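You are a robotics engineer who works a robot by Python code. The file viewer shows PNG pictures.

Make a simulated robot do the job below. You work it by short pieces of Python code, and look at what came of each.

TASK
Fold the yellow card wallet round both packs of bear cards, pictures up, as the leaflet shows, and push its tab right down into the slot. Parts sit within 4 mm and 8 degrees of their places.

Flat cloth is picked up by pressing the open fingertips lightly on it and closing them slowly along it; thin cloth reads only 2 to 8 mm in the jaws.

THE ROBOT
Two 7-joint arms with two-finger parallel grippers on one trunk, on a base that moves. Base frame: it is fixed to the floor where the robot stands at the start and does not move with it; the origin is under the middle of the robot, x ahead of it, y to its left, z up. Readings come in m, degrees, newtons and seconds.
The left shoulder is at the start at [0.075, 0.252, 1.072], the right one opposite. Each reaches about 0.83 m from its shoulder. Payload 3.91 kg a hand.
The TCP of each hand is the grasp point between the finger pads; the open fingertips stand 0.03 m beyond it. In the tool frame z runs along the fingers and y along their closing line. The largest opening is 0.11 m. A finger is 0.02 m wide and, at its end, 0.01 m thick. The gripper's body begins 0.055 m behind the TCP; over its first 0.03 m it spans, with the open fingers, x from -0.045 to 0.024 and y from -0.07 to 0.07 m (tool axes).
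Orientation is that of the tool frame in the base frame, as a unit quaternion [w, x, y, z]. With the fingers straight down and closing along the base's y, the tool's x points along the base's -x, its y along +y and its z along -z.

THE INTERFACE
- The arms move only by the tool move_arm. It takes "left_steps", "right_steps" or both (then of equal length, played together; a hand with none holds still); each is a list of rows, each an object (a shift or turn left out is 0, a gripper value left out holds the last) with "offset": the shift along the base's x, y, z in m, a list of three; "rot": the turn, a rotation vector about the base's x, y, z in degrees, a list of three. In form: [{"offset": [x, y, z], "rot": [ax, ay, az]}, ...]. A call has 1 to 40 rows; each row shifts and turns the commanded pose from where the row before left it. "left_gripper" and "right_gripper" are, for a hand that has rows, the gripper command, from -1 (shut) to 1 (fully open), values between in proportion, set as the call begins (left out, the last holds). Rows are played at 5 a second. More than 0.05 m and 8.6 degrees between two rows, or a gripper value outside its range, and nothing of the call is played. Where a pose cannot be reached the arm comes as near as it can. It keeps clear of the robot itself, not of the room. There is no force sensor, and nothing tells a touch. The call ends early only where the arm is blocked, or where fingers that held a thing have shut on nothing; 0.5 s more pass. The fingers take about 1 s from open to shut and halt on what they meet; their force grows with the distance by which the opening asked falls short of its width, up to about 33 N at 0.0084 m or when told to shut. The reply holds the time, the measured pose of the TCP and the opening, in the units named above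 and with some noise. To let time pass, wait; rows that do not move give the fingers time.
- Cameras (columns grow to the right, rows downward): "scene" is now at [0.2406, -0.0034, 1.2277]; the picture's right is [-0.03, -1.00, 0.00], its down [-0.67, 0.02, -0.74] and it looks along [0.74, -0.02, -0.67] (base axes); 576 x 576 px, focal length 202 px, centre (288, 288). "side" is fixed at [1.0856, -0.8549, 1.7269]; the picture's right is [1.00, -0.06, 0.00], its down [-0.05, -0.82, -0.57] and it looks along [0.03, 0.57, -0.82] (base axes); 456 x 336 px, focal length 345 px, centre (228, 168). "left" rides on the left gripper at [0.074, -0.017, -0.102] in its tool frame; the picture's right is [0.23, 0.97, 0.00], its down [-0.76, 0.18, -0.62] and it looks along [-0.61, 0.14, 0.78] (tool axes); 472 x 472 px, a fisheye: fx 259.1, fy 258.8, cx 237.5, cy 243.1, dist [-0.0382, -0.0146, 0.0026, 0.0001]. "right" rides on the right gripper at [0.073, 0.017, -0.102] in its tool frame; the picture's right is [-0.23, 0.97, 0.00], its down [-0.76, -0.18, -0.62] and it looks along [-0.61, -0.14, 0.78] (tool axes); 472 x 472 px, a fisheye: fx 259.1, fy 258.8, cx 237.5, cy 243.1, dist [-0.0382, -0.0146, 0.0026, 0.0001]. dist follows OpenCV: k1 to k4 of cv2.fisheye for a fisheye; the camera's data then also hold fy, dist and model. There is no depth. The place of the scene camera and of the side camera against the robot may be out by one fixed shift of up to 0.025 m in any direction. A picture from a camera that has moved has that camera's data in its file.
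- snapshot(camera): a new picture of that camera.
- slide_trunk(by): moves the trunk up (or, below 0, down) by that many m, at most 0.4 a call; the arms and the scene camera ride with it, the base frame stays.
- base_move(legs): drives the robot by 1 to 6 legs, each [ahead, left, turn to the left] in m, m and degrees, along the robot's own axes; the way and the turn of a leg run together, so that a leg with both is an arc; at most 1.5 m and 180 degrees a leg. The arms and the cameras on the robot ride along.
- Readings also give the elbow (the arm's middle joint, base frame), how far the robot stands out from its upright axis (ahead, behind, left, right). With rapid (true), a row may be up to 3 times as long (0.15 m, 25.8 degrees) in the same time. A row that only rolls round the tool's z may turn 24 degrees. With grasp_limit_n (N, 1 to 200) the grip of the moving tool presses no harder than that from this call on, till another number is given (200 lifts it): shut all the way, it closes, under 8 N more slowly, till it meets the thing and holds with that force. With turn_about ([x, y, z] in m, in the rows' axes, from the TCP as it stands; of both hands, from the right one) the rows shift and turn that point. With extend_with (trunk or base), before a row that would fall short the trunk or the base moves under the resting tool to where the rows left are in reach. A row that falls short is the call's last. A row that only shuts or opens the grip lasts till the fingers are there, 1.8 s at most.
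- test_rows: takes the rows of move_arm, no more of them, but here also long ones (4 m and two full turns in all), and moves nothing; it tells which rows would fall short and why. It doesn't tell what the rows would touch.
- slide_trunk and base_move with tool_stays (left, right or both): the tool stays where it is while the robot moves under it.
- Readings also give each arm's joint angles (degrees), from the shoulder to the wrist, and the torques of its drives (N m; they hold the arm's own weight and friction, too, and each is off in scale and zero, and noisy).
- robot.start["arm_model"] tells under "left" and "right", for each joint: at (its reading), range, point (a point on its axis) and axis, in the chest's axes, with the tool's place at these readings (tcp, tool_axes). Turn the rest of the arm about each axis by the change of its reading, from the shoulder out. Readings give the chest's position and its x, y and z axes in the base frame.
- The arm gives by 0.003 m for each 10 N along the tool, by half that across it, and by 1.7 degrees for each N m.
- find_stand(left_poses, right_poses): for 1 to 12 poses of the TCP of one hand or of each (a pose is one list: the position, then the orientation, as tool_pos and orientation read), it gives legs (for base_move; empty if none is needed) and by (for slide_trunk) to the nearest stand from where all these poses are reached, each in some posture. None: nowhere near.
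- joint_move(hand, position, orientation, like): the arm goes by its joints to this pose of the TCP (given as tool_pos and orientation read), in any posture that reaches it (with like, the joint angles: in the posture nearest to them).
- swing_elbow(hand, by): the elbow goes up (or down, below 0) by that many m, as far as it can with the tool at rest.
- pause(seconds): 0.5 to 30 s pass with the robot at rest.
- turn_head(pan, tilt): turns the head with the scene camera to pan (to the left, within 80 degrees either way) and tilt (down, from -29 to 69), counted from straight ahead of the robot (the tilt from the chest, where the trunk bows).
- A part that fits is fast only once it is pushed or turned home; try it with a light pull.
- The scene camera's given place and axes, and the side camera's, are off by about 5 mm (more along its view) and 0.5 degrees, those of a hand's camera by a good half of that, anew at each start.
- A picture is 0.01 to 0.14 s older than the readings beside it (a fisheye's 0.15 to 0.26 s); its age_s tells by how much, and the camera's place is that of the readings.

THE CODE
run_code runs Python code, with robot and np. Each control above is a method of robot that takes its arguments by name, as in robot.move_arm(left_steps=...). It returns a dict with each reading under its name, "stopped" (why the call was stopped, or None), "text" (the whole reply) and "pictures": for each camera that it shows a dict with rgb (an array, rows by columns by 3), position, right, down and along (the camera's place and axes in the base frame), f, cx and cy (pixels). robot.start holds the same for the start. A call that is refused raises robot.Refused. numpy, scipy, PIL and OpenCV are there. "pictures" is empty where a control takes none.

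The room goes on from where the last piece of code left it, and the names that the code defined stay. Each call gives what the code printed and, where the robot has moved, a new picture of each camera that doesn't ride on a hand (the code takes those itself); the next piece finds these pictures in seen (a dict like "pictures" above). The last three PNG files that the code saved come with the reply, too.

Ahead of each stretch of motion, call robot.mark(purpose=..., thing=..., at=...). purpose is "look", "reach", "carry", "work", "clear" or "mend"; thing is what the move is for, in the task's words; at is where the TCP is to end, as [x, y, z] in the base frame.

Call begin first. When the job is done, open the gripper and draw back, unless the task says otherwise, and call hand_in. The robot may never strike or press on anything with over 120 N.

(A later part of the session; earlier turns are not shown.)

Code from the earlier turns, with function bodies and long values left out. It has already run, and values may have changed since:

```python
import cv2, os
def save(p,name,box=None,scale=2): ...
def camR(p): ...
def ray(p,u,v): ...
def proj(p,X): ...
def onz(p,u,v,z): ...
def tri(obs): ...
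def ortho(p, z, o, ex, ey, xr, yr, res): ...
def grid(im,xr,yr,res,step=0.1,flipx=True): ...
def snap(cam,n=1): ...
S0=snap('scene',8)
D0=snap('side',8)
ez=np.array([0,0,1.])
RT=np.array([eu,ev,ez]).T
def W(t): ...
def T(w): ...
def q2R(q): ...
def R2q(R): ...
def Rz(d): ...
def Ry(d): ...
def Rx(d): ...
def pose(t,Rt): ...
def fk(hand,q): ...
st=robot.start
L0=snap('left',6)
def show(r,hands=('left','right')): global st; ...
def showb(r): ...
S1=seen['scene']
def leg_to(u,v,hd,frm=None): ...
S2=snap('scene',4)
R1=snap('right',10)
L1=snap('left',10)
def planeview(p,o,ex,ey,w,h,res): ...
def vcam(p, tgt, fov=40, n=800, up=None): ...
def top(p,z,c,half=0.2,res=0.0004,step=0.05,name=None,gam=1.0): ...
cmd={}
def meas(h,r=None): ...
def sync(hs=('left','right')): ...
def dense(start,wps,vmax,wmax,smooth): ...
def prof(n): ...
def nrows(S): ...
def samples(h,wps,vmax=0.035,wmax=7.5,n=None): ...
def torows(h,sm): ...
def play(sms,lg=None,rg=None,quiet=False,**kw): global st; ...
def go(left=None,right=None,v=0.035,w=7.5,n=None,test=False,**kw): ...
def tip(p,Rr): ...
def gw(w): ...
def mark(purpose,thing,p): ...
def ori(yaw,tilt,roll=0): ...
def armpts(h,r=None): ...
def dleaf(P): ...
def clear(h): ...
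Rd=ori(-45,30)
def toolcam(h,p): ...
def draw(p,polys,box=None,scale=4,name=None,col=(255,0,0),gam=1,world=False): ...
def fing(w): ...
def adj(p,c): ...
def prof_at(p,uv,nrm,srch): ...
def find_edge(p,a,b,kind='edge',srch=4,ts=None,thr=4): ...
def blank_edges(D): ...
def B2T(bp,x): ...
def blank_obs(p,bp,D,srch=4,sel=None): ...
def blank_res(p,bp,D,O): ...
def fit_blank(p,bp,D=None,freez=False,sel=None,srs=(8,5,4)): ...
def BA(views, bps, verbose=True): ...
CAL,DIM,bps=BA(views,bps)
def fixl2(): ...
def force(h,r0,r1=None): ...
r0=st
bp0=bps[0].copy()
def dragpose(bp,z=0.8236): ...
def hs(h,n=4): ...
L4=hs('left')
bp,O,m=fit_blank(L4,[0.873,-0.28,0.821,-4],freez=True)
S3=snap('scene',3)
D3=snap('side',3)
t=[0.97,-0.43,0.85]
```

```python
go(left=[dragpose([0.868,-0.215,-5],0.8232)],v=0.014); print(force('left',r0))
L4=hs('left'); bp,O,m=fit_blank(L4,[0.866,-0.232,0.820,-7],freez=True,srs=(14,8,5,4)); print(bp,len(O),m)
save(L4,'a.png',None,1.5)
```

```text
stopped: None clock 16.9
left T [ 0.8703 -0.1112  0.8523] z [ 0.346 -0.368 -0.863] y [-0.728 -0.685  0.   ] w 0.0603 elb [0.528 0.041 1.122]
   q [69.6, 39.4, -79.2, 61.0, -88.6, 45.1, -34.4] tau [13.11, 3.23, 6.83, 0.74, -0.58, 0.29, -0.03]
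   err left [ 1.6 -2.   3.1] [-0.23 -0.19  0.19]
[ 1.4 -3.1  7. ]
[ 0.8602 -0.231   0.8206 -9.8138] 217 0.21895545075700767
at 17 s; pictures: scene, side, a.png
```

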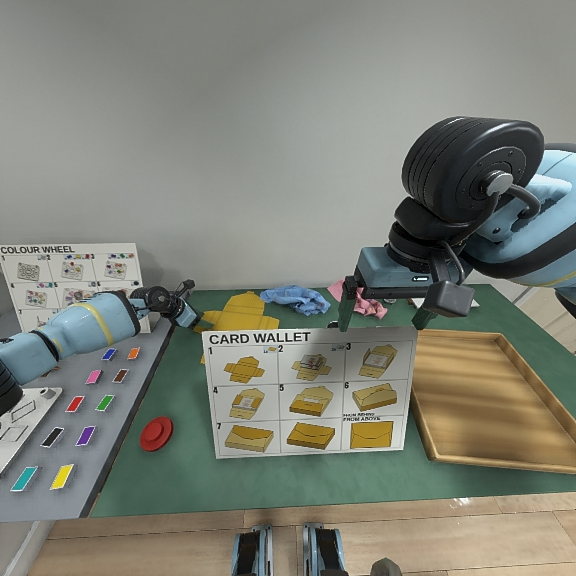

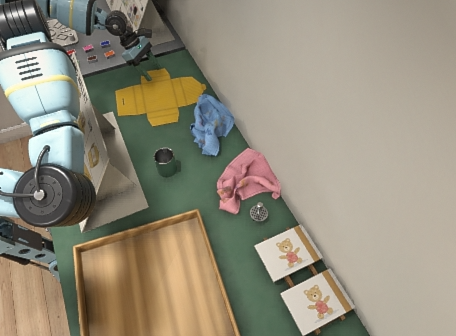

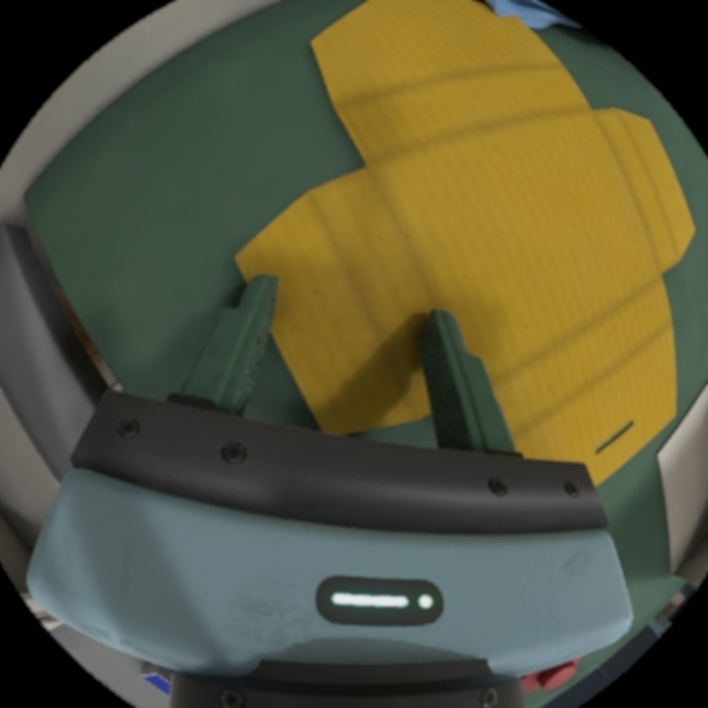

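```python
bp0=bp.copy(); pc=B2T(bp0,[0.0,0.035]); cur=cmd['left'][0]+0.03*cmd['left'][1][:,2]; Rd=cmd['left'][1]
def dragpose(b,z=0.8234):
    Rr=Rz(b[2]-bp0[3]); p=np.r_[b[:2],0]+Rr@(np.r_[pc[:2],0]-np.r_[bp0[:2],0]); p[2]=z
    return tip(p,Rr@Rd)
mark('carry','yellow card wallet',dragpose([0.797,-0.172,-12])[0])
go(left=[tip(cur+[0,-0.002,0.012],Rd),tip([pc[0],pc[1]+0.004,0.835],Rd),tip([pc[0],pc[1],0.8234],Rd),dragpose([0.857,-0.188,-11.5]),dragpose([0.846,-0.176,-12])],v=0.012)
print(force('left',r0))
L4=hs('left'); bp,O,m=fit_blank(L4,[0.847,-0.181,0.8205,-12],freez=True,srs=(14,8,5,4)); print(bp,len(O),m)
top(L4,0.8205,[0.85,-0.2],0.25,0.0006,name='a.png',gam=0.8);
```

```text
stopped: None clock 20.3
left T [ 0.8458 -0.1318  0.8535] z [ 0.334 -0.38  -0.863] y [-0.754 -0.657 -0.002] w 0.0603 elb [0.517 0.06  1.126]
   q [70.0, 42.6, -82.9, 70.8, -92.2, 42.7, -27.5] tau [11.91, 3.68, 6.8, 1.87, -0.34, 0.47, -0.04]
   err left [ 2.3 -1.4  4.1] [-0.23 -0.34  0.22]
[ 2.7 -2.6  6.8]
[  0.8506  -0.1965   0.819  -13.7223] 201 0.15815279819588335
at 21 s; pictures: scene, side, a.png
```

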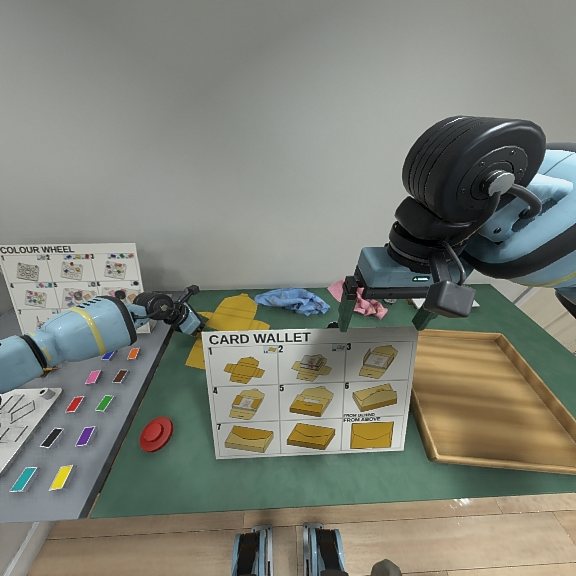

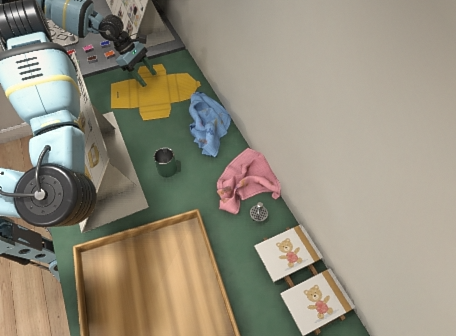

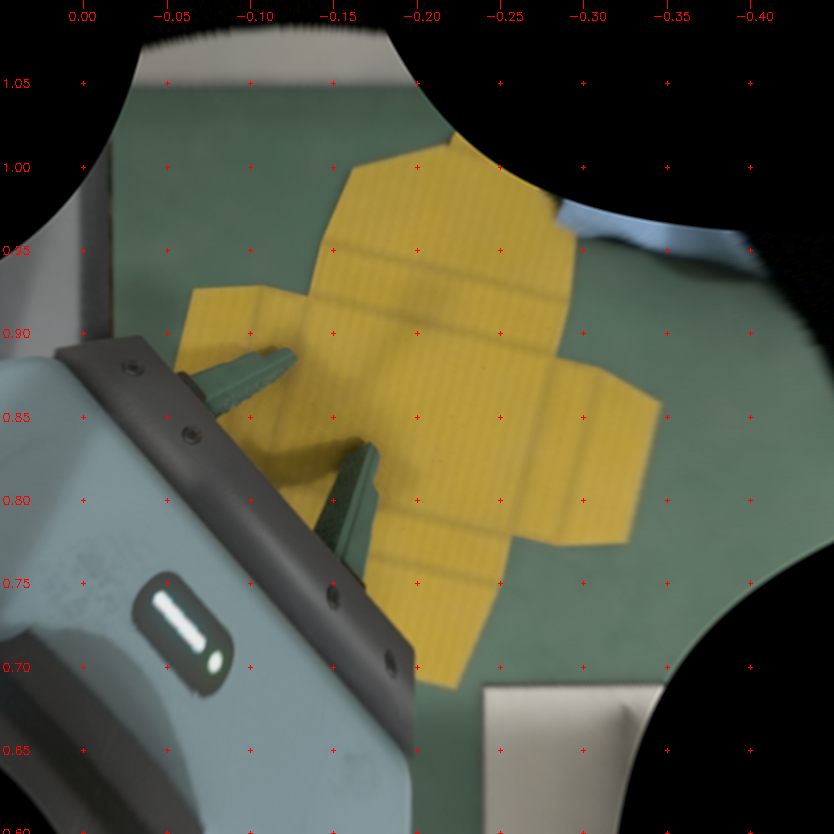

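```python
S3=snap('scene',3);D3=snap('side',3);R2=snap('right',4)
t=[0.97,-0.40,0.85]
save(np.vstack([np.hstack([vcam(S2,t,28,600)['rgb'],vcam(S3,t,28,600)['rgb']])[120:480],np.hstack([vcam(R1,t,36,600)['rgb'],vcam(R2,t,36,600)['rgb']])[180:480],np.hstack([vcam(D0,t,18,600)['rgb'],vcam(D3,t,18,600)['rgb']])[60:560]]),'a.png',None,1.2)
def bluec(p):
    a=p['rgb'].astype(int); m=(a[...,2]-a[...,0]>35)&(a[...,2]-a[...,1]>14)
    n,lab,stt,cen=cv2.connectedComponentsWithStats(m.astype(np.uint8)); c=proj(p,W([0.98,-0.46,0.86])); k=lab[int(c[1]),int(c[0])]
    return T(onz(p,*cen[k],0.855)),stt[k,4]
for p in(D0,D3,S2,S3): print(bluec(p))
```

```text
(array([ 0.9836, -0.4814,  0.855 ]), np.int32(1334))
(array([ 0.9485, -0.6426,  0.855 ]), np.int32(151590))
(array([ 1.0264, -0.4097,  0.855 ]), np.int32(327485))
(array([ 0.9556, -0.4422,  0.855 ]), np.int32(1212))
at 21 s; pictures: a.png
```

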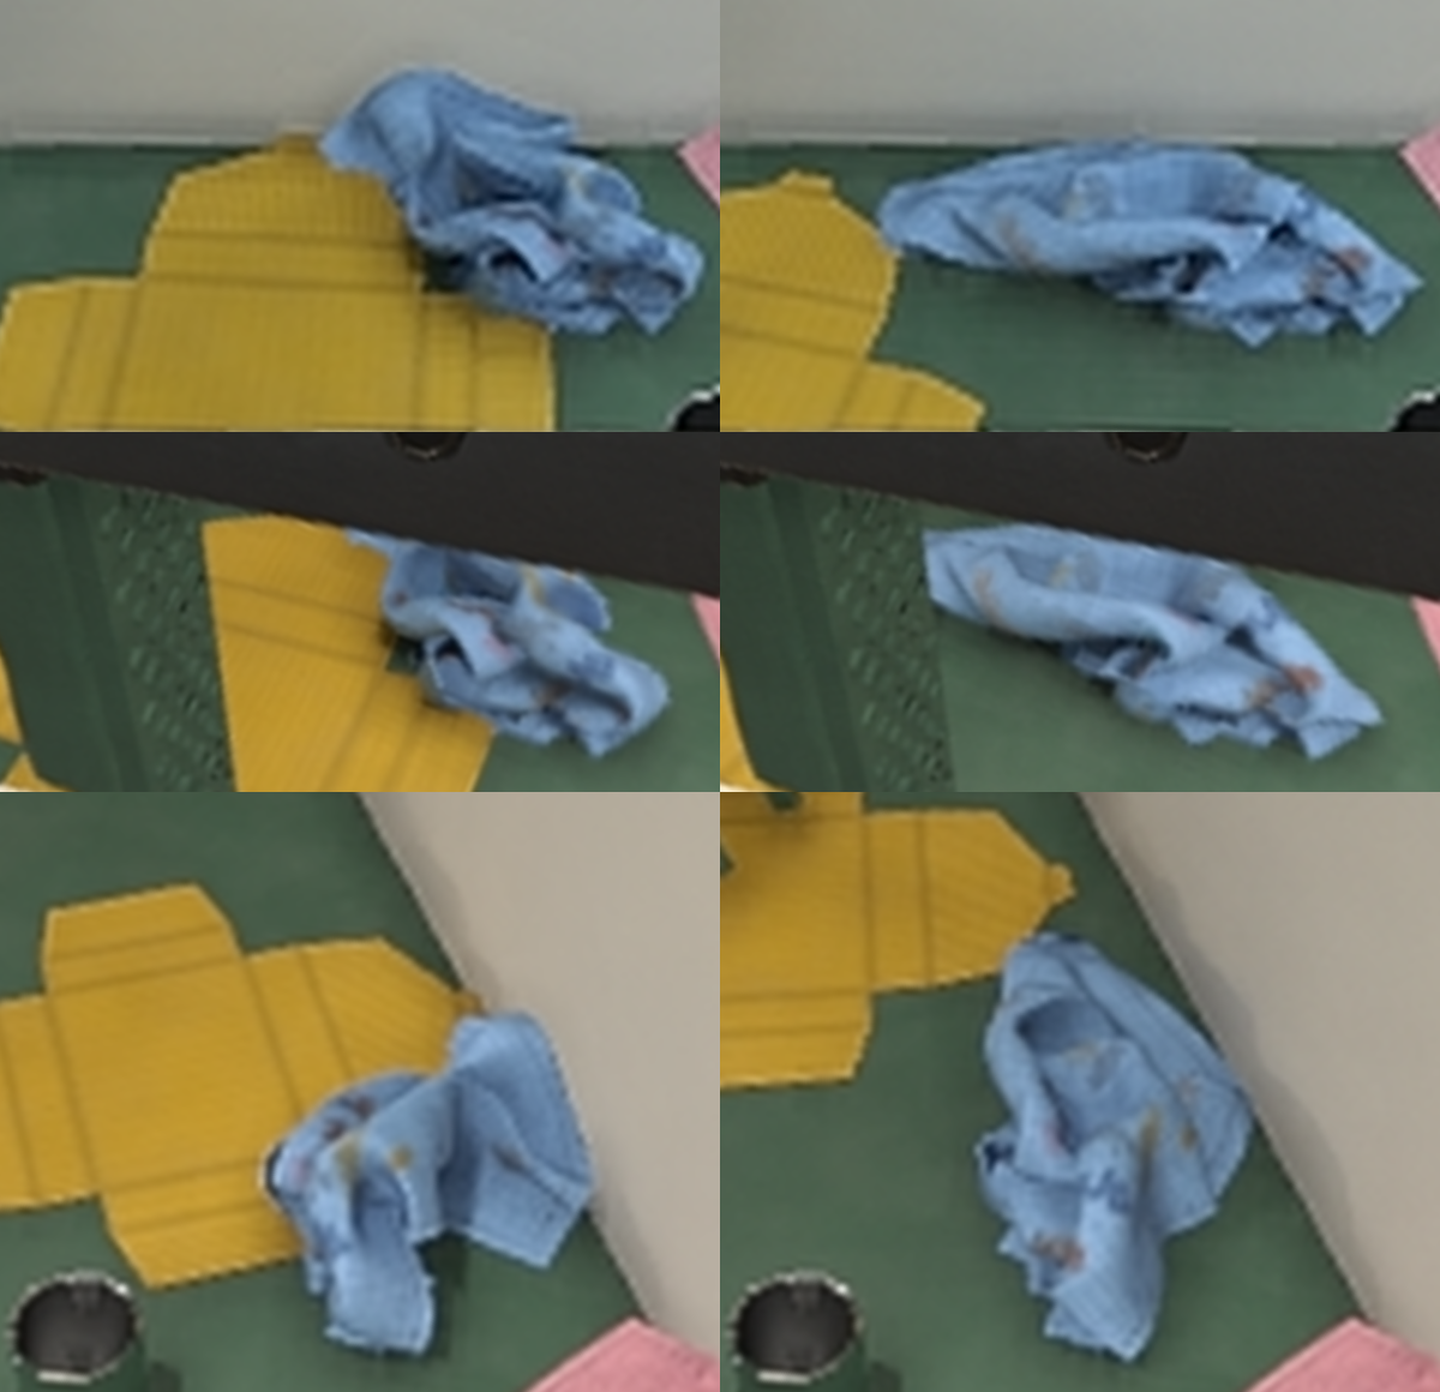

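```python
bp0=bp.copy(); pc=cmd['left'][0]+0.03*cmd['left'][1][:,2]; Rd=cmd['left'][1]
go(left=[dragpose([0.845,-0.176,-11.5],0.8238),dragpose([0.828,-0.171,-11.5],0.8238)],v=0.014)
print(force('left',r0))
L4=hs('left'); bp,O,m=fit_blank(L4,[0.832,-0.174,0.8205,-12],freez=True,srs=(14,8,5,4)); print(bp,len(O),m)
top(L4,0.8205,[0.85,-0.2],0.25,0.0007,name='a.png',gam=0.8);
save(vcam(snap('scene',2),t,28,600)['rgb'][120:480],'b.png',None,1.2)
```

```text
stopped: None clock 22.1
left T [ 0.82   -0.1058  0.8534] z [ 0.349 -0.366 -0.863] y [-0.729 -0.685 -0.004] w 0.0599 elb [0.495 0.083 1.13 ]
   q [68.6, 48.8, -83.2, 77.7, -94.6, 40.9, -23.4] tau [11.45, 3.32, 7.09, 2.12, -0.14, 0.6, -0.02]
   err left [ 1.7 -0.5  3.6] [-0.08 -0.42  0.11]
[ 3.7 -2.2  6.2]
[  0.8313  -0.1806   0.8193 -14.3796] 207 0.1793145989775159
at 22 s; pictures: scene, side, a.png, b.png
```

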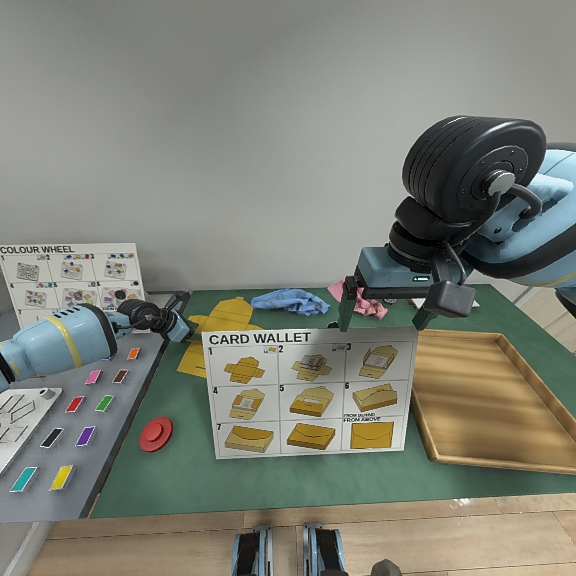

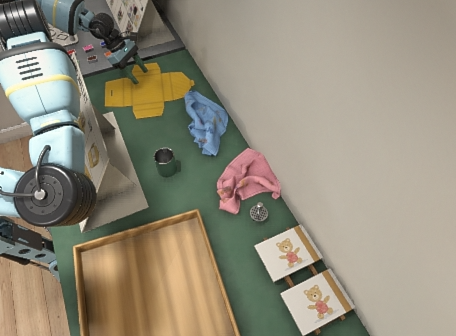

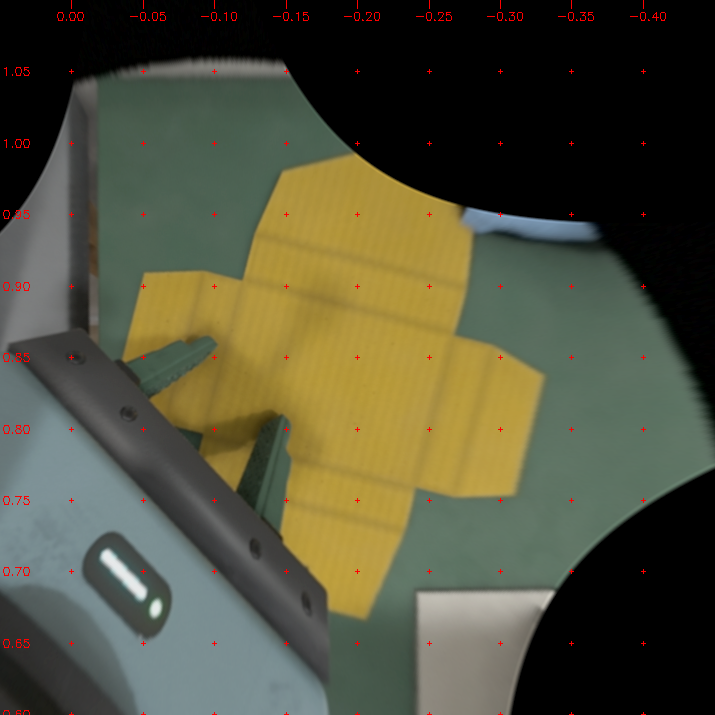

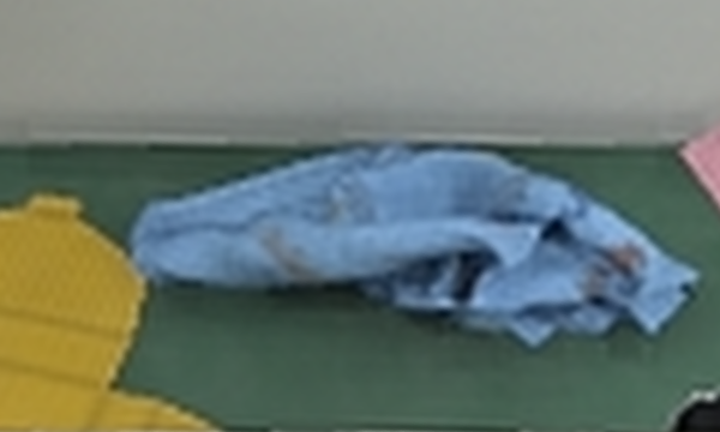

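```python
def fs(nm,**kw):
    try:
        r=robot.find_stand(**kw); print(nm,r['text'].replace('\n',' '))
    except Exception as e: print(nm,e)
for u in(0.88,0.92,0.96,1.0,1.04,1.08):
    fs('L high %.2f'%u,left_poses=[pose([u,-0.15,1.25],ori(0,0)),pose([u-0.03,-0.15,0.86],ori(0,0))])
for u in(0.9,0.95,1.0,1.05):
    fs('both %.2f'%u,left_poses=[pose([u,-0.15,0.9],ori(0,0))],right_poses=[pose([u,-0.65,0.9],ori(0,0))])
fs('rag',left_poses=[pose([0.95,-0.28,0.85],ori(-70,30)),pose([1.0,-0.39,0.87],ori(-70,35))])
```

```text
L high 0.88 legs: [[0.075, 0.0, 0.0], [0.0, 0.0, -15.0]] by: 0.0
L high 0.92 legs: [[0.075, 0.0, 0.0], [0.0, 0.0, -15.0]] by: 0.0
L high 0.96 legs: [[0.0, 0.0, -60.0]] by: 0.0
L high 1.00 legs: [[0.0, 0.0, -60.0]] by: 0.0
L high 1.04 legs: [[0.0, 0.0, -60.0]] by: 0.0
L high 1.08 legs: None by: None
both 0.90 legs: [[0.075, -0.15, 0.0]] by: -0.1
both 0.95 legs: [[0.075, -0.15, 0.0]] by: -0.1
both 1.00 legs: [[0.075, -0.15, 0.0]] by: -0.1
both 1.05 legs: None by: None
rag legs: [[0.0, 0.0, -30.0]] by: -0.2
at 22 s; pictures: scene, side
```

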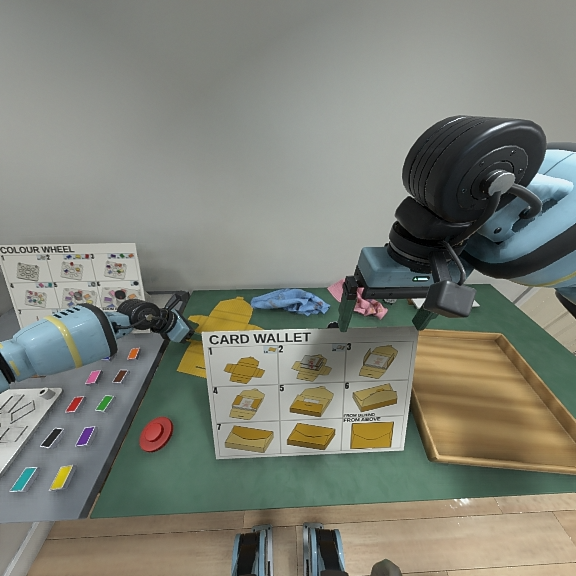

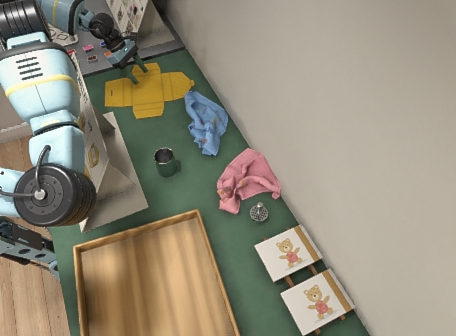

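```python
def cur(h): return cmd[h][0]+0.03*cmd[h][1][:,2]
def base(u,v,hd,**kw):
    global st
    r=robot.base_move(legs=[leg_to(u,v,hd)],**kw); show(r); showb(r); sync()
    if r['stopped']: print(r['text'][:400])
mark('mend','blue rag',[0.95,-0.29,0.86])
Rd=cmd['left'][1]; c=cur('left')
go(left=[tip(c+[0.001,0,0.02],Rd),tip([0.875,-0.11,0.92],Rd)],v=0.03)
base(0.29,-0.25,-30); clear('left'); clear('right')
L5=hs('left',6); save(L5,'a.png',None,2.2)
bp,O,m=fit_blank(L5,bp,freez=True,srs=(14,8,5,4)); print(bp,len(O),m)
top(L5,0.8205,[0.95,-0.3],0.12,0.00025,name='b.png',gam=0.8,step=0.02);
```

```text
stopped: None clock 23.9
left T [ 0.8677 -0.0996  0.947 ] z [ 0.344 -0.363 -0.866] y [-0.73  -0.683 -0.004] w 0.0602 elb [0.517 0.076 1.165]
   q [77.9, 47.1, -79.3, 73.6, -89.9, 53.2, -26.1] tau [16.09, 2.29, 10.84, 2.68, 0.21, -0.68, 0.07]
   err left [ 2.9 -0.6  1. ] [ 0.13 -0.17 -0.02]
stopped: stopped in leg 1: the robot was blocked (the scanner: something stands in the base's way); the commanded pose is now the measured one clock 30.0
left T [ 0.9338 -0.2126  0.9455] z [ 0.212 -0.454 -0.866] y [-0.909 -0.417 -0.003] w 0.0602 elb [0.658 0.061 1.165]
   q [77.8, 47.1, -79.3, 73.6, -89.9, 53.1, -26.0] tau [16.36, 1.84, 11.11, 2.69, 0.22, -0.53, 0.04]
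right T [ 0.544  -0.5596  1.173 ] z [ 0.003  0.001 -1.   ] y [0.312 0.95  0.002] w 0.1099 elb [ 0.421 -0.809  1.227]
   q [91.4, 35.9, -59.0, 124.0, -80.4, 115.2, -91.7] tau [20.94, 0.33, 6.73, -0.32, -0.02, -0.23, -0.14]
base T [ 0.2748 -0.3091  0.    ] hd -18.200000000000003 chest [ 0.2675 -0.309   1.2551] [[0.9848, 0.0577, -0.1638], [-0.0585, 0.9983, 0.0], [0.1635, 0.0096, 0.9865]] [-0.505, 0.009] [0.639, 0.28, 0.545, 0.502] [-1.9, 42.3]
clock: 30.0
left_tool_pos: [0.9465, 0.1461, 0.9455]
left_orientation: [0.095, 0.896, -0.36, 0.241]
left_gripper_width: 0.0602
left_joint angles: [77.8, 47.1, -79.3, 73.6, -89.9, 53.1, -26.0]
left_joint torques: [16.36, 1.84, 11.11, 2.69, 0.22, -0.53, 0.04]
left_elbow: [0.5893, 0.2993, 1.1646]
right_tool_pos: [0.7118, -0.32, 1.173]
right_orientation: [0.001, -0.03, 1.0, 0.001]
right_gripper_width: 
left leaflet dist [0.291, 0.282, 0.256, 0.271] swivel -4.1 ext 0.549
right leaflet dist [0.295, 0.252, 0.249, 0.127] swivel -20.2 ext 0.354
[  0.8324  -0.1801   0.8192 -14.4148] 100 0.13800544367871076
at 30 s; pictures: scene, side, a.png, b.png
```

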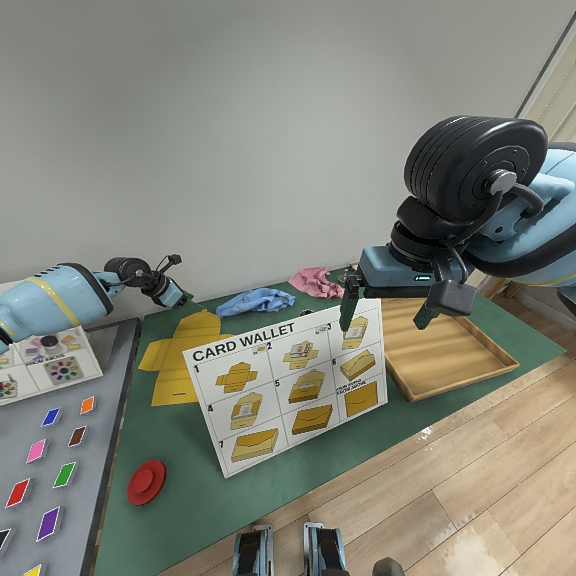

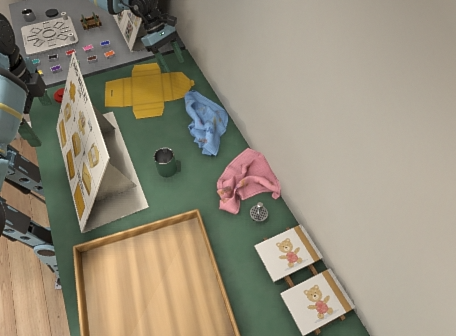

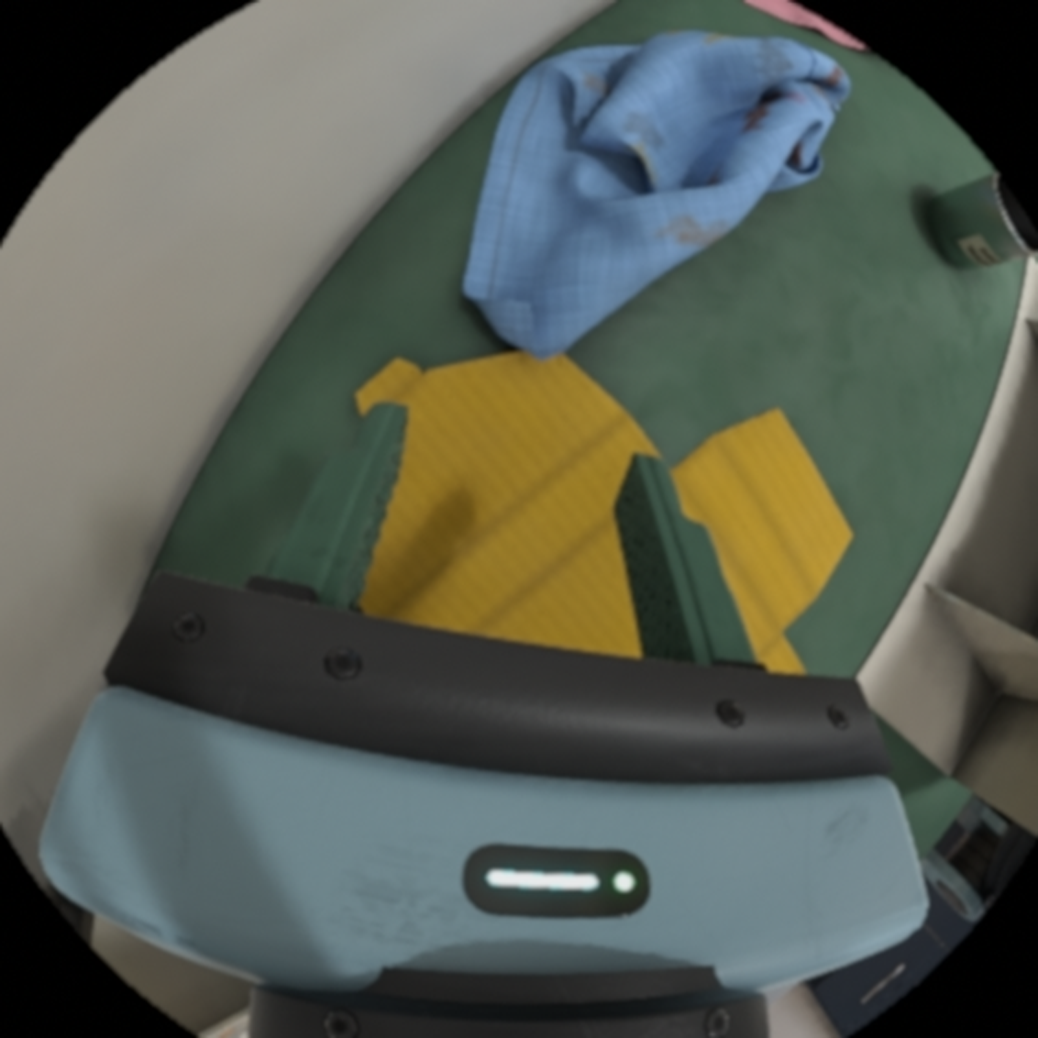

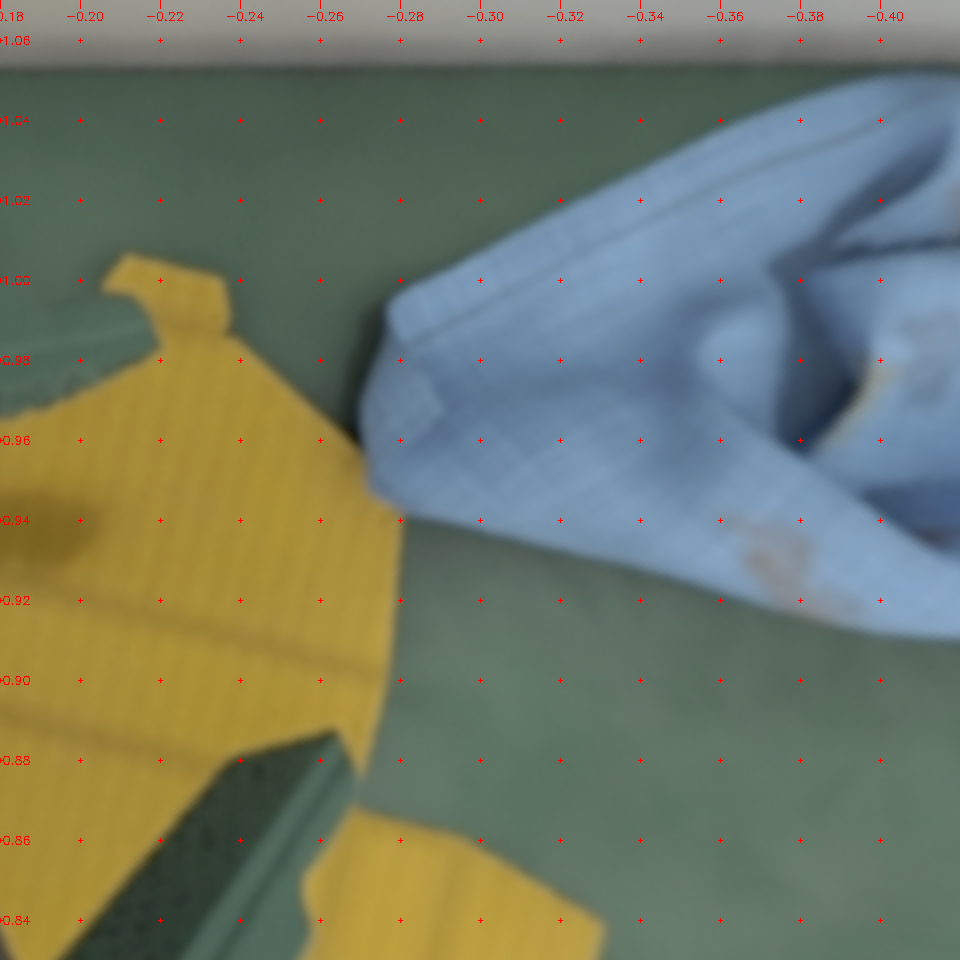

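```python
Rg=ori(-68,38)
wp=[tip([0.968,-0.296,0.87],Rg),tip([0.970,-0.306,0.8275],Rg)]
r=go(left=wp+[tip([0.975,-0.34,0.86],Rg),tip([0.985,-0.41,0.865],ori(-62,45))],test=True)
if 'short' not in r['text']:
    mark('mend','blue rag',wp[-1][0]); r0=st
    go(left=wp,v=0.022,lg=gw(0.075)); clear('left'); print(force('left',r0))
    play({'left':[cmd['left']]},lg=-1,grasp_limit_n=7)
    save(hs('left',2),'a.png',None,1.6)
```

```text
9 every row is in reach
stopped: None clock 31.9
left T [ 0.9623 -0.2883  0.8517] z [ 0.232 -0.571 -0.787] y [-0.927 -0.376 -0.001] w 0.0751 elb [ 0.661 -0.036  1.105]
   q [69.1, 27.3, -72.9, 44.1, -80.9, 43.5, -50.2] tau [18.54, 1.55, 8.03, 2.7, 0.45, -0.36, 0.0]
   err left [-0.7  0.6  0.6] [-0.05 -0.07  0.07]
left leaflet dist [0.201, 0.199, 0.208, 0.294] swivel -12.1 ext 0.616
[ 1.3 -0.4 -1. ]
stopped: None clock 36.9
left T [ 0.9624 -0.2883  0.8522] z [ 0.232 -0.571 -0.787] y [-0.927 -0.376 -0.001] w 0.0098 elb [ 0.661 -0.036  1.105]
   q [69.1, 27.3, -72.8, 44.2, -80.9, 43.5, -50.3] tau [18.1, 1.97, 7.77, 3.05, 0.39, -0.46, 0.06]
   err left [-0.6  0.5  1.1] [-0.05 -0.07  0.07]
at 37 s; pictures: scene, side, a.png
```

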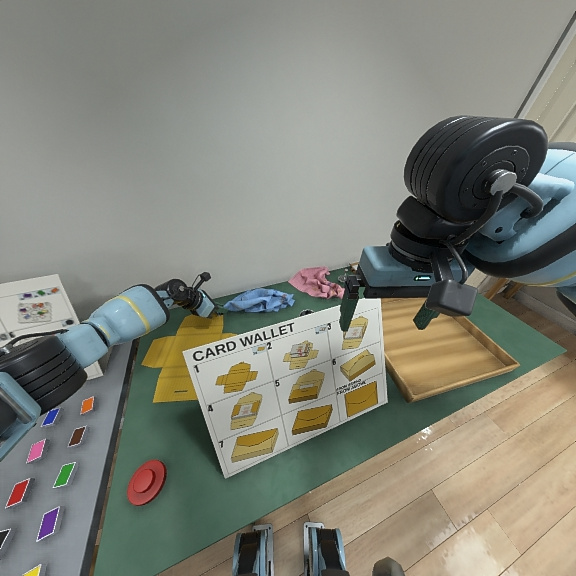

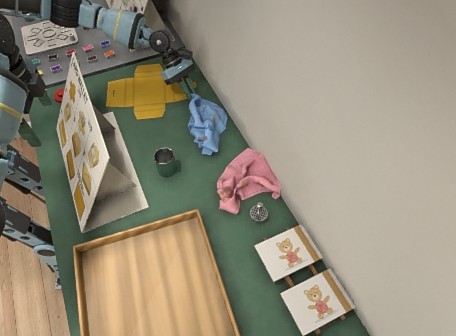

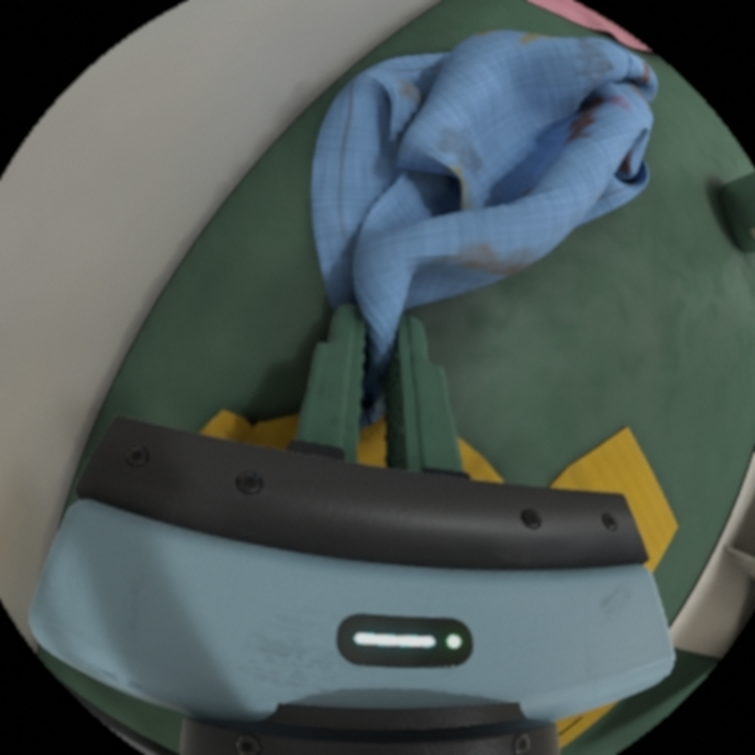

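```python
go(left=[tip([0.968,-0.312,0.865],Rg)],v=0.012)
L5=hs('left',2); save(L5,'a.png',None,1.6)
t=[0.92,-0.27,0.84]
save(np.hstack([vcam(snap('scene',2),t,28,600)['rgb'],vcam(snap('side',2),t,18,600)['rgb']]),'b.png',None,1.2)
```

```text
stopped: None clock 38.4
left T [ 0.9596 -0.2941  0.8882] z [ 0.234 -0.57  -0.788] y [-0.926 -0.378 -0.002] w 0.0043 elb [ 0.665 -0.024  1.118]
   q [72.0, 30.7, -74.8, 52.1, -83.8, 44.7, -42.2] tau [17.91, 1.4, 9.23, 2.85, 0.47, -0.57, 0.0]
   err left [-1.5  0.8 -0.4] [-0.   -0.12  0.2 ]
at 38 s; pictures: scene, side, a.png, b.png
```

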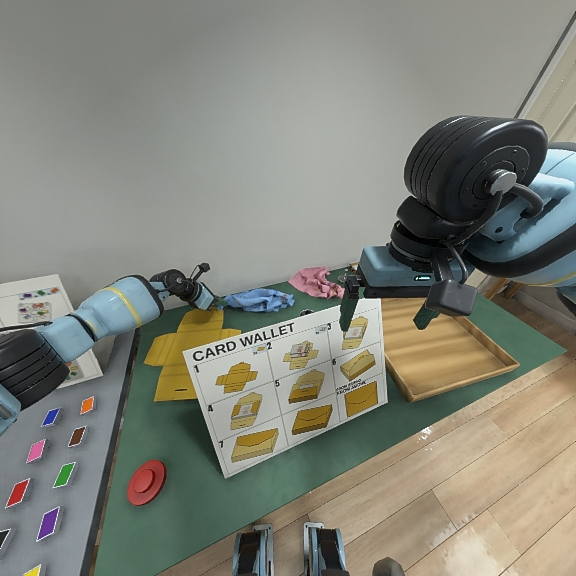

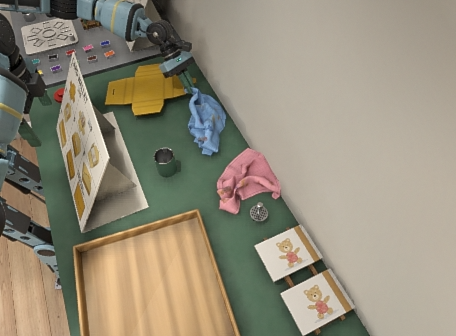

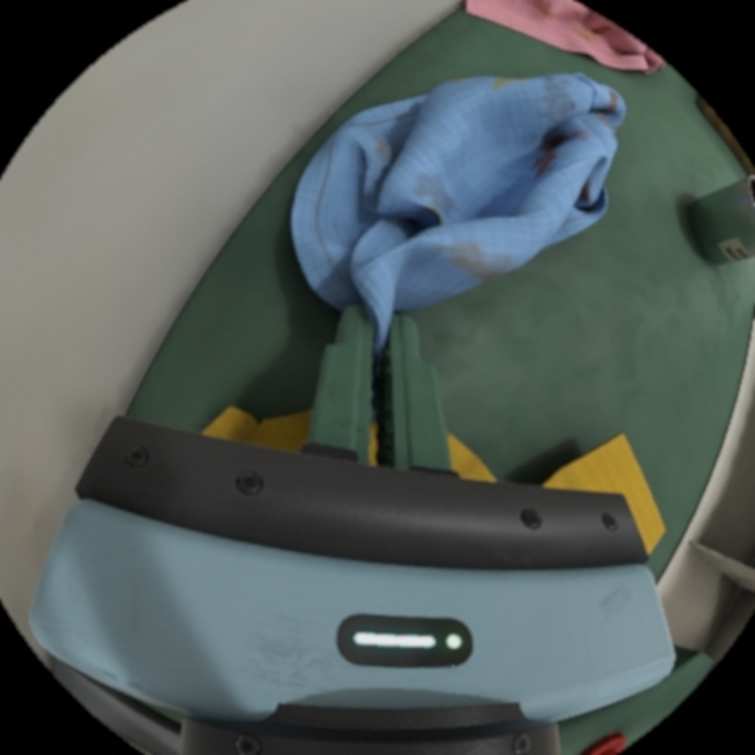

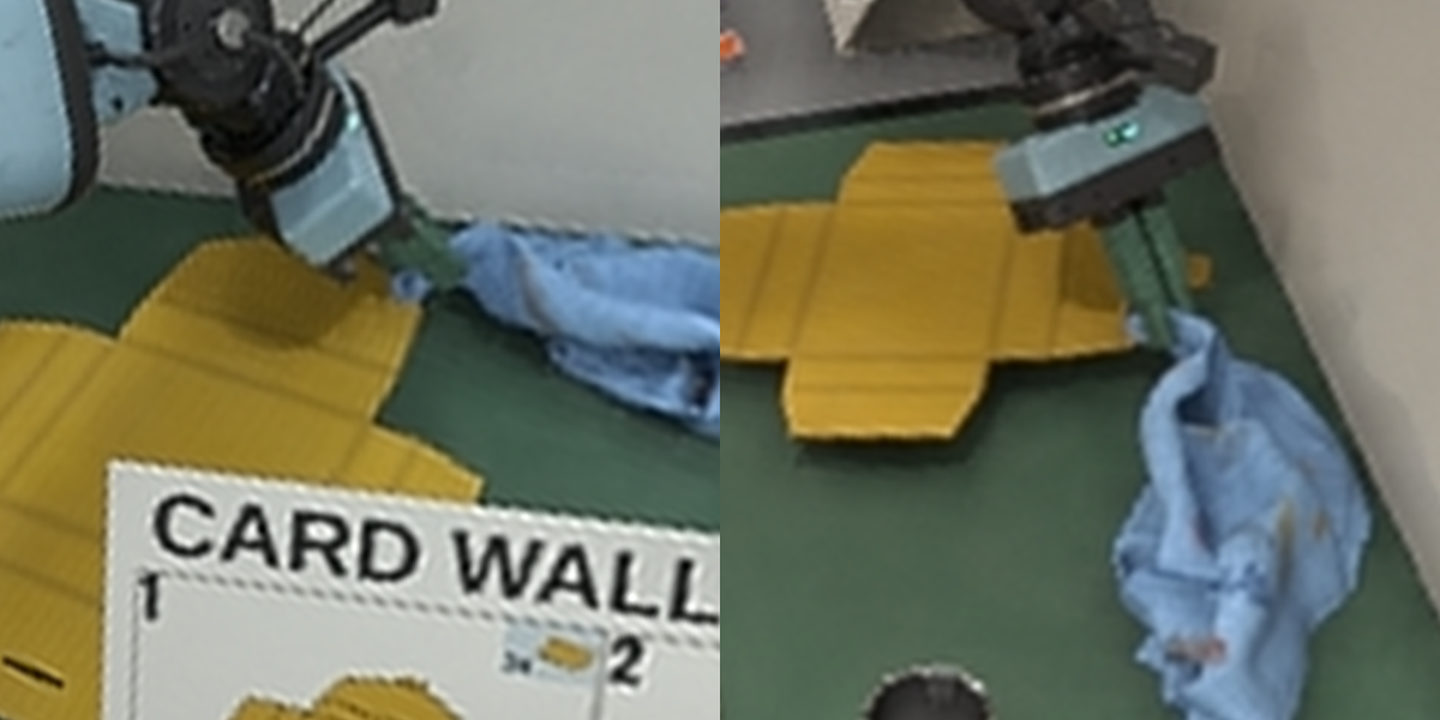

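```python
def shoulder(h,b=None):
    if b is None: return armpts(h)[0][1]
    return np.array([b[0],b[1],0])+Rz(b[2])@np.array([0.0133,0.252 if h=='left' else -0.252,1.253])
def armgeo(h,p,Rr,sw,S=None):
    S=shoulder(h) if S is None else S
    Wr=p-0.19*Rr[:,2]; d=np.linalg.norm(Wr-S); n=(Wr-S)/d; a,b=0.334,0.3087; dd=min(d,a+b-1e-4)
    x=(a*a-b*b+dd*dd)/(2*dd); rr=np.sqrt(max(a*a-x*x,0))
    o=np.cross(ez,n)*(1 if h=='left' else -1); o/=np.linalg.norm(o); up=ez-n*n[2]; up/=np.linalg.norm(up)
    e=o*np.cos(np.radians(sw))+up*np.sin(np.radians(sw)); E=S+x*n+rr*e
    t=np.linspace(0,1,12)[:,None]; Ei=E-0.03*e
    P=[S+t*(Ei-S),E[None],Ei+t*(Wr-Ei),Wr[None]]; rad=[np.full(12,0.055),[0.07],np.interp(t[:,0],[0,0.6,0.7,1],[0.055,0.058,0.042,0.04]),[0.062]]
    loc=np.array([[0,0,-0.13],[-0.01,0.04,-0.075],[-0.01,-0.04,-0.075],[0.08,0,-0.11],[0,0.035,-0.02],[0,-0.035,-0.02],[0,0.035,0.02],[0,-0.035,0.02]])
    P.append(p+loc@Rr.T); rad.append([0.04,0.045,0.045,0.035,0.015,0.015,0.012,0.012])
    return np.vstack(P),np.concatenate(rad),d
def chk(h,sm,sws=(-25,-12,0),other=None,osw=-10,S=None,So=None):
    oh='left' if h=='right' else 'right'; other=cmd[oh] if other is None else other
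    Po,ro,_=armgeo(oh,*other,osw,So)
    for sw in sws:
        o=[]
        for p,Rr in sm:
            P_,rad,d=armgeo(h,p,Rr,sw,S); c=dleaf(P_)-rad; s=np.linalg.norm(P_[:,None]-Po[None],axis=2)-rad[:,None]-ro[None]
            o.append((c.min(),c.argmin(),s.min(),d))
        o=np.array(o); i=o[:,0].argmin(); j=o[:,2].argmin()
        print('sw',sw,'leaf %.3f (row %d pt %d) other arm %.3f (row %d) ext %.3f'%(o[i,0],i,o[i,1],o[j,2],j,o[:,3].max()))
Rh=ori(-8,50)
wpR=[tip([0.49,-0.47,1.07],ori(100,5)),tip([0.47,-0.30,0.94],ori(55,22)),tip([0.53,-0.17,0.895],ori(28,33)),tip([0.62,-0.14,0.875],ori(5,44)),tip([0.707,-0.14,0.85],Rh)]
chk('right',samples('right',wpR+[tip([0.712,-0.14,0.827],Rh)]))
r=go(right=wpR+[tip([0.712,-0.14,0.827],Rh)],left=[tip([0.968,-0.308,0.829],Rg)],test=True)
```

```text
sw -25 leaf 0.007 (row 18 pt 32) other arm 0.048 (row 25) ext 0.621
sw -12 leaf 0.007 (row 18 pt 32) other arm 0.048 (row 25) ext 0.621
sw 0 leaf 0.007 (row 18 pt 32) other arm 0.048 (row 25) ext 0.621
28 right hand would fall short: row 22, 23, 24, 25, 26, 27 (row 22: the arm would meet the robot's body; short by 0.026 m and 7.0 degrees; no clear posture reaches the last pose from here; it does with the base 0.0 m ahead and 0.2 to the left; with extend_with the robot looks for a place from which the rows are in reach)
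at 38 s; pictures: scene, side
```

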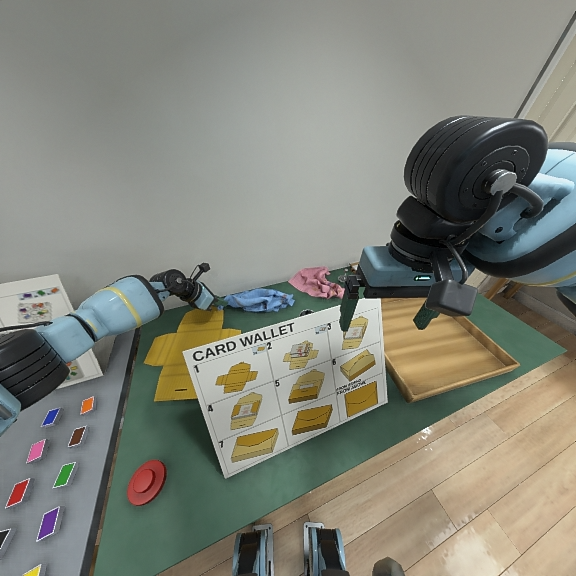

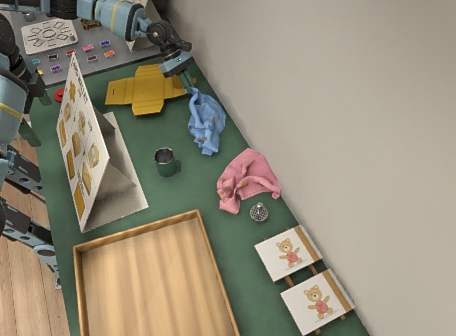

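```python
mark('mend','blue rag',[0.94,-0.26,0.86])
go(left=[tip([0.962,-0.306,0.8295],Rg)],v=0.014,quiet=True)
Rw=ori(0,15)
sm=[cmd['left']]*2+samples('left',[tip([0.958,-0.298,0.86],Rg),tip([0.938,-0.262,0.868],Rw)],0.02,8.4)
chk('left',sm,sws=(-25,-5))
play({'left':sm},lg=gw(0.03),grasp_limit_n=200); clear('left')
L5=hs('left',6); save(L5,'a.png',None,2)
bp,O,m=fit_blank(L5,[0.838,-0.183,0.82,-15],freez=True,srs=(14,8,5,4)); print(bp,len(O),m)
top(L5,0.8205,[0.95,-0.29],0.08,0.0002,name='b.png',gam=0.8,step=0.02);
print('legs',T(onz(S0,527/2,902/2,0)),T(onz(S0,482/2,925/2,0)),T(onz(S1,266,432,0)),T(onz(S1,249,441,0)),T(onz(S1,412,362,0)))
```

```text
sw -25 leaf 0.080 (row 13 pt 17) other arm 0.334 (row 13) ext 0.609
sw -5 leaf 0.091 (row 13 pt 17) other arm 0.334 (row 13) ext 0.609
stopped: None clock 43.3
left T [ 0.9295 -0.2613  0.8976] z [ 0.262  0.    -0.965] y [ 0. -1. -0.] w 0.0306 elb [ 0.685 -0.035  1.157]
   q [81.2, 29.4, -87.9, 64.8, -114.9, 68.6, 58.6] tau [18.08, 0.29, 9.73, 1.95, -0.16, -0.11, 0.0]
   err left [-0.8  0.7  0.6] [ 0.02 -0.21  0.03]
left leaflet dist [0.213, 0.188, 0.178, 0.232] swivel -2.3 ext 0.573
[  0.8255  -0.1838   0.8235 -16.4562] 116 0.17823973694302886
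legs [ 0.4436 -0.0597  0.    ] [0.4451 0.0492 0.    ] [ 0.4508 -0.0541  0.    ] [0.4488 0.0489 0.    ] [ 0.4301 -1.195   0.    ]
at 43 s; pictures: scene, side, a.png, b.png
```

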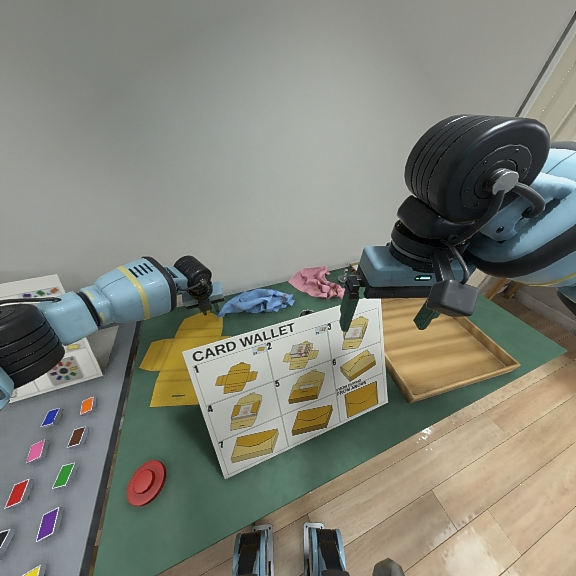

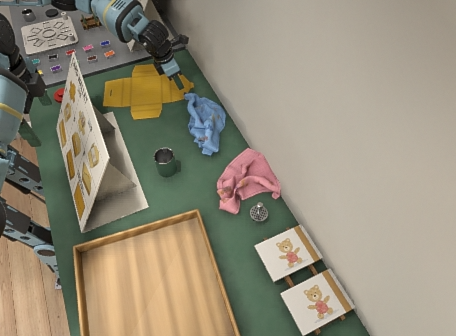

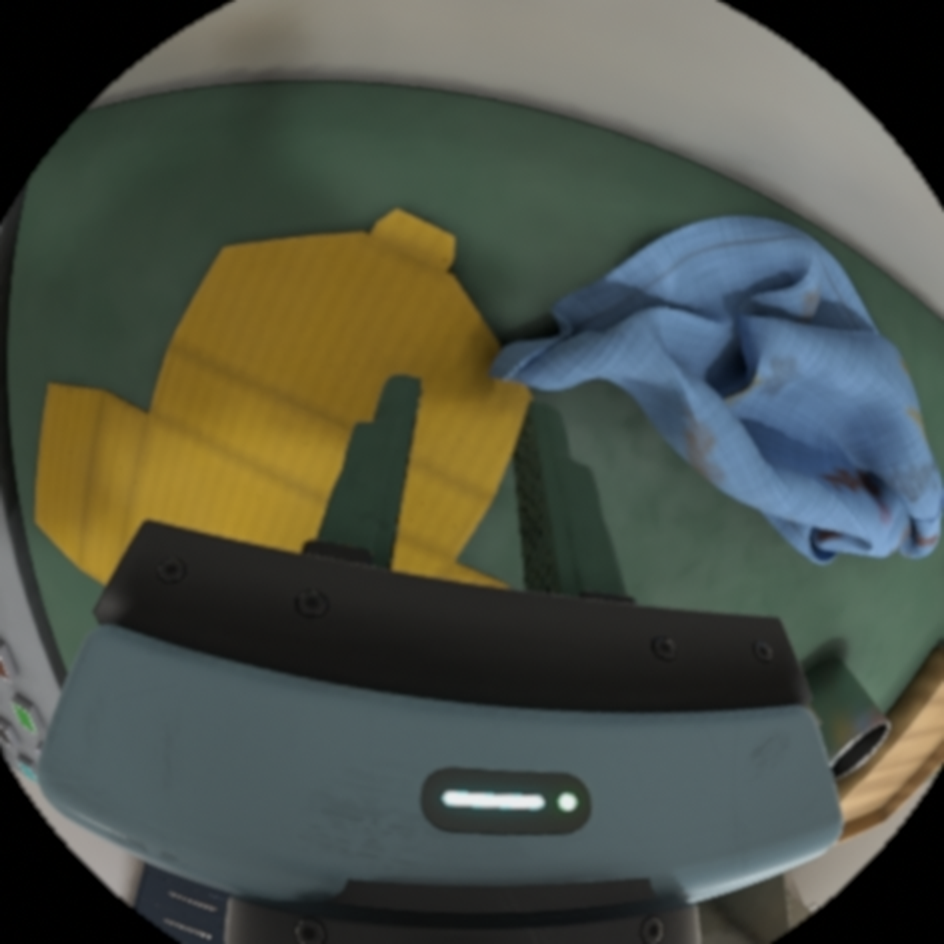

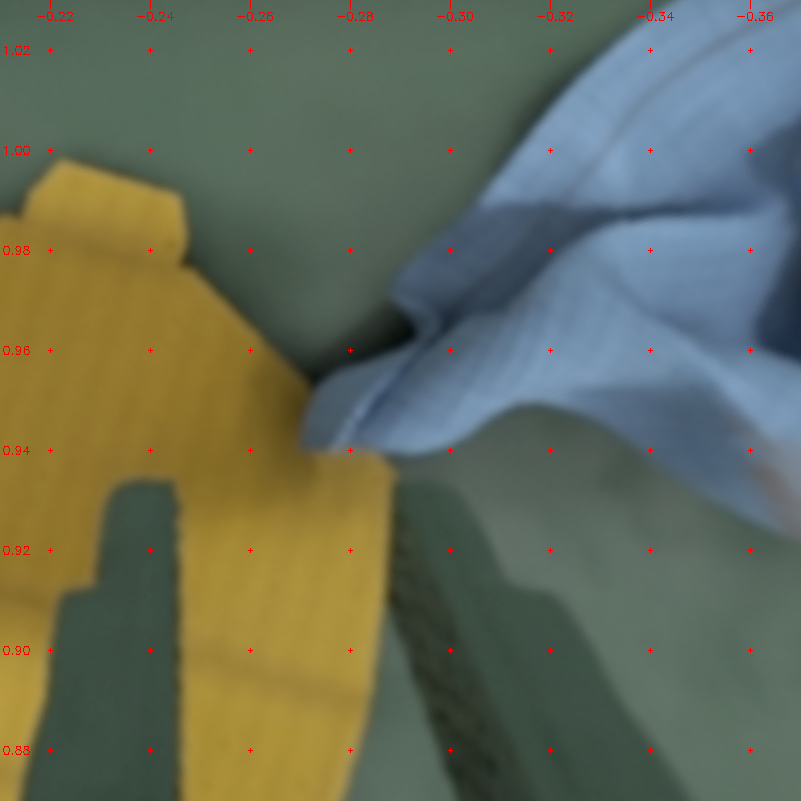

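```python
Rw2=Rx(-1.2)@ori(8,14); r0=st
go(left=[tip([0.949,-0.25,0.845],Rw2),tip([0.950,-0.249,0.8218],Rw2)],v=0.012,lg=gw(0.013)); print(force('left',r0))
go(left=[tip([0.950,-0.279,0.8218],Rw2)],n=4,lg=gw(0.09)); print(force('left',r0))
L5=hs('left',3); save(L5,'a.png',None,1.7)
```

```text
stopped: None clock 44.9
left T [ 0.9414 -0.2494  0.8532] z [ 0.239  0.01  -0.971] y [ 0.139 -0.99   0.024] w 0.0135 elb [ 0.68  -0.057  1.133]
   q [77.3, 25.5, -86.9, 53.4, -114.3, 64.3, 60.1] tau [15.71, 0.51, 7.23, 1.63, -0.03, 0.0, 0.0]
   err left [-1.4  0.   2.3] [-0.21  0.02  0.01]
[-0.5 -0.2  5.3]
stopped: None clock 46.1
left T [ 0.9422 -0.2764  0.8523] z [ 0.237  0.03  -0.971] y [ 0.144 -0.99   0.004] w 0.0901 elb [ 0.678 -0.087  1.134]
   q [77.9, 20.0, -87.1, 47.6, -114.4, 65.3, 59.7] tau [16.0, -1.79, 6.88, 2.92, 0.65, -1.12, 0.23]
   err left [-0.6  3.   1.4] [0.94 0.12 0.26]
[-2.2  4.7  8. ]
at 46 s; pictures: scene, side, a.png
```

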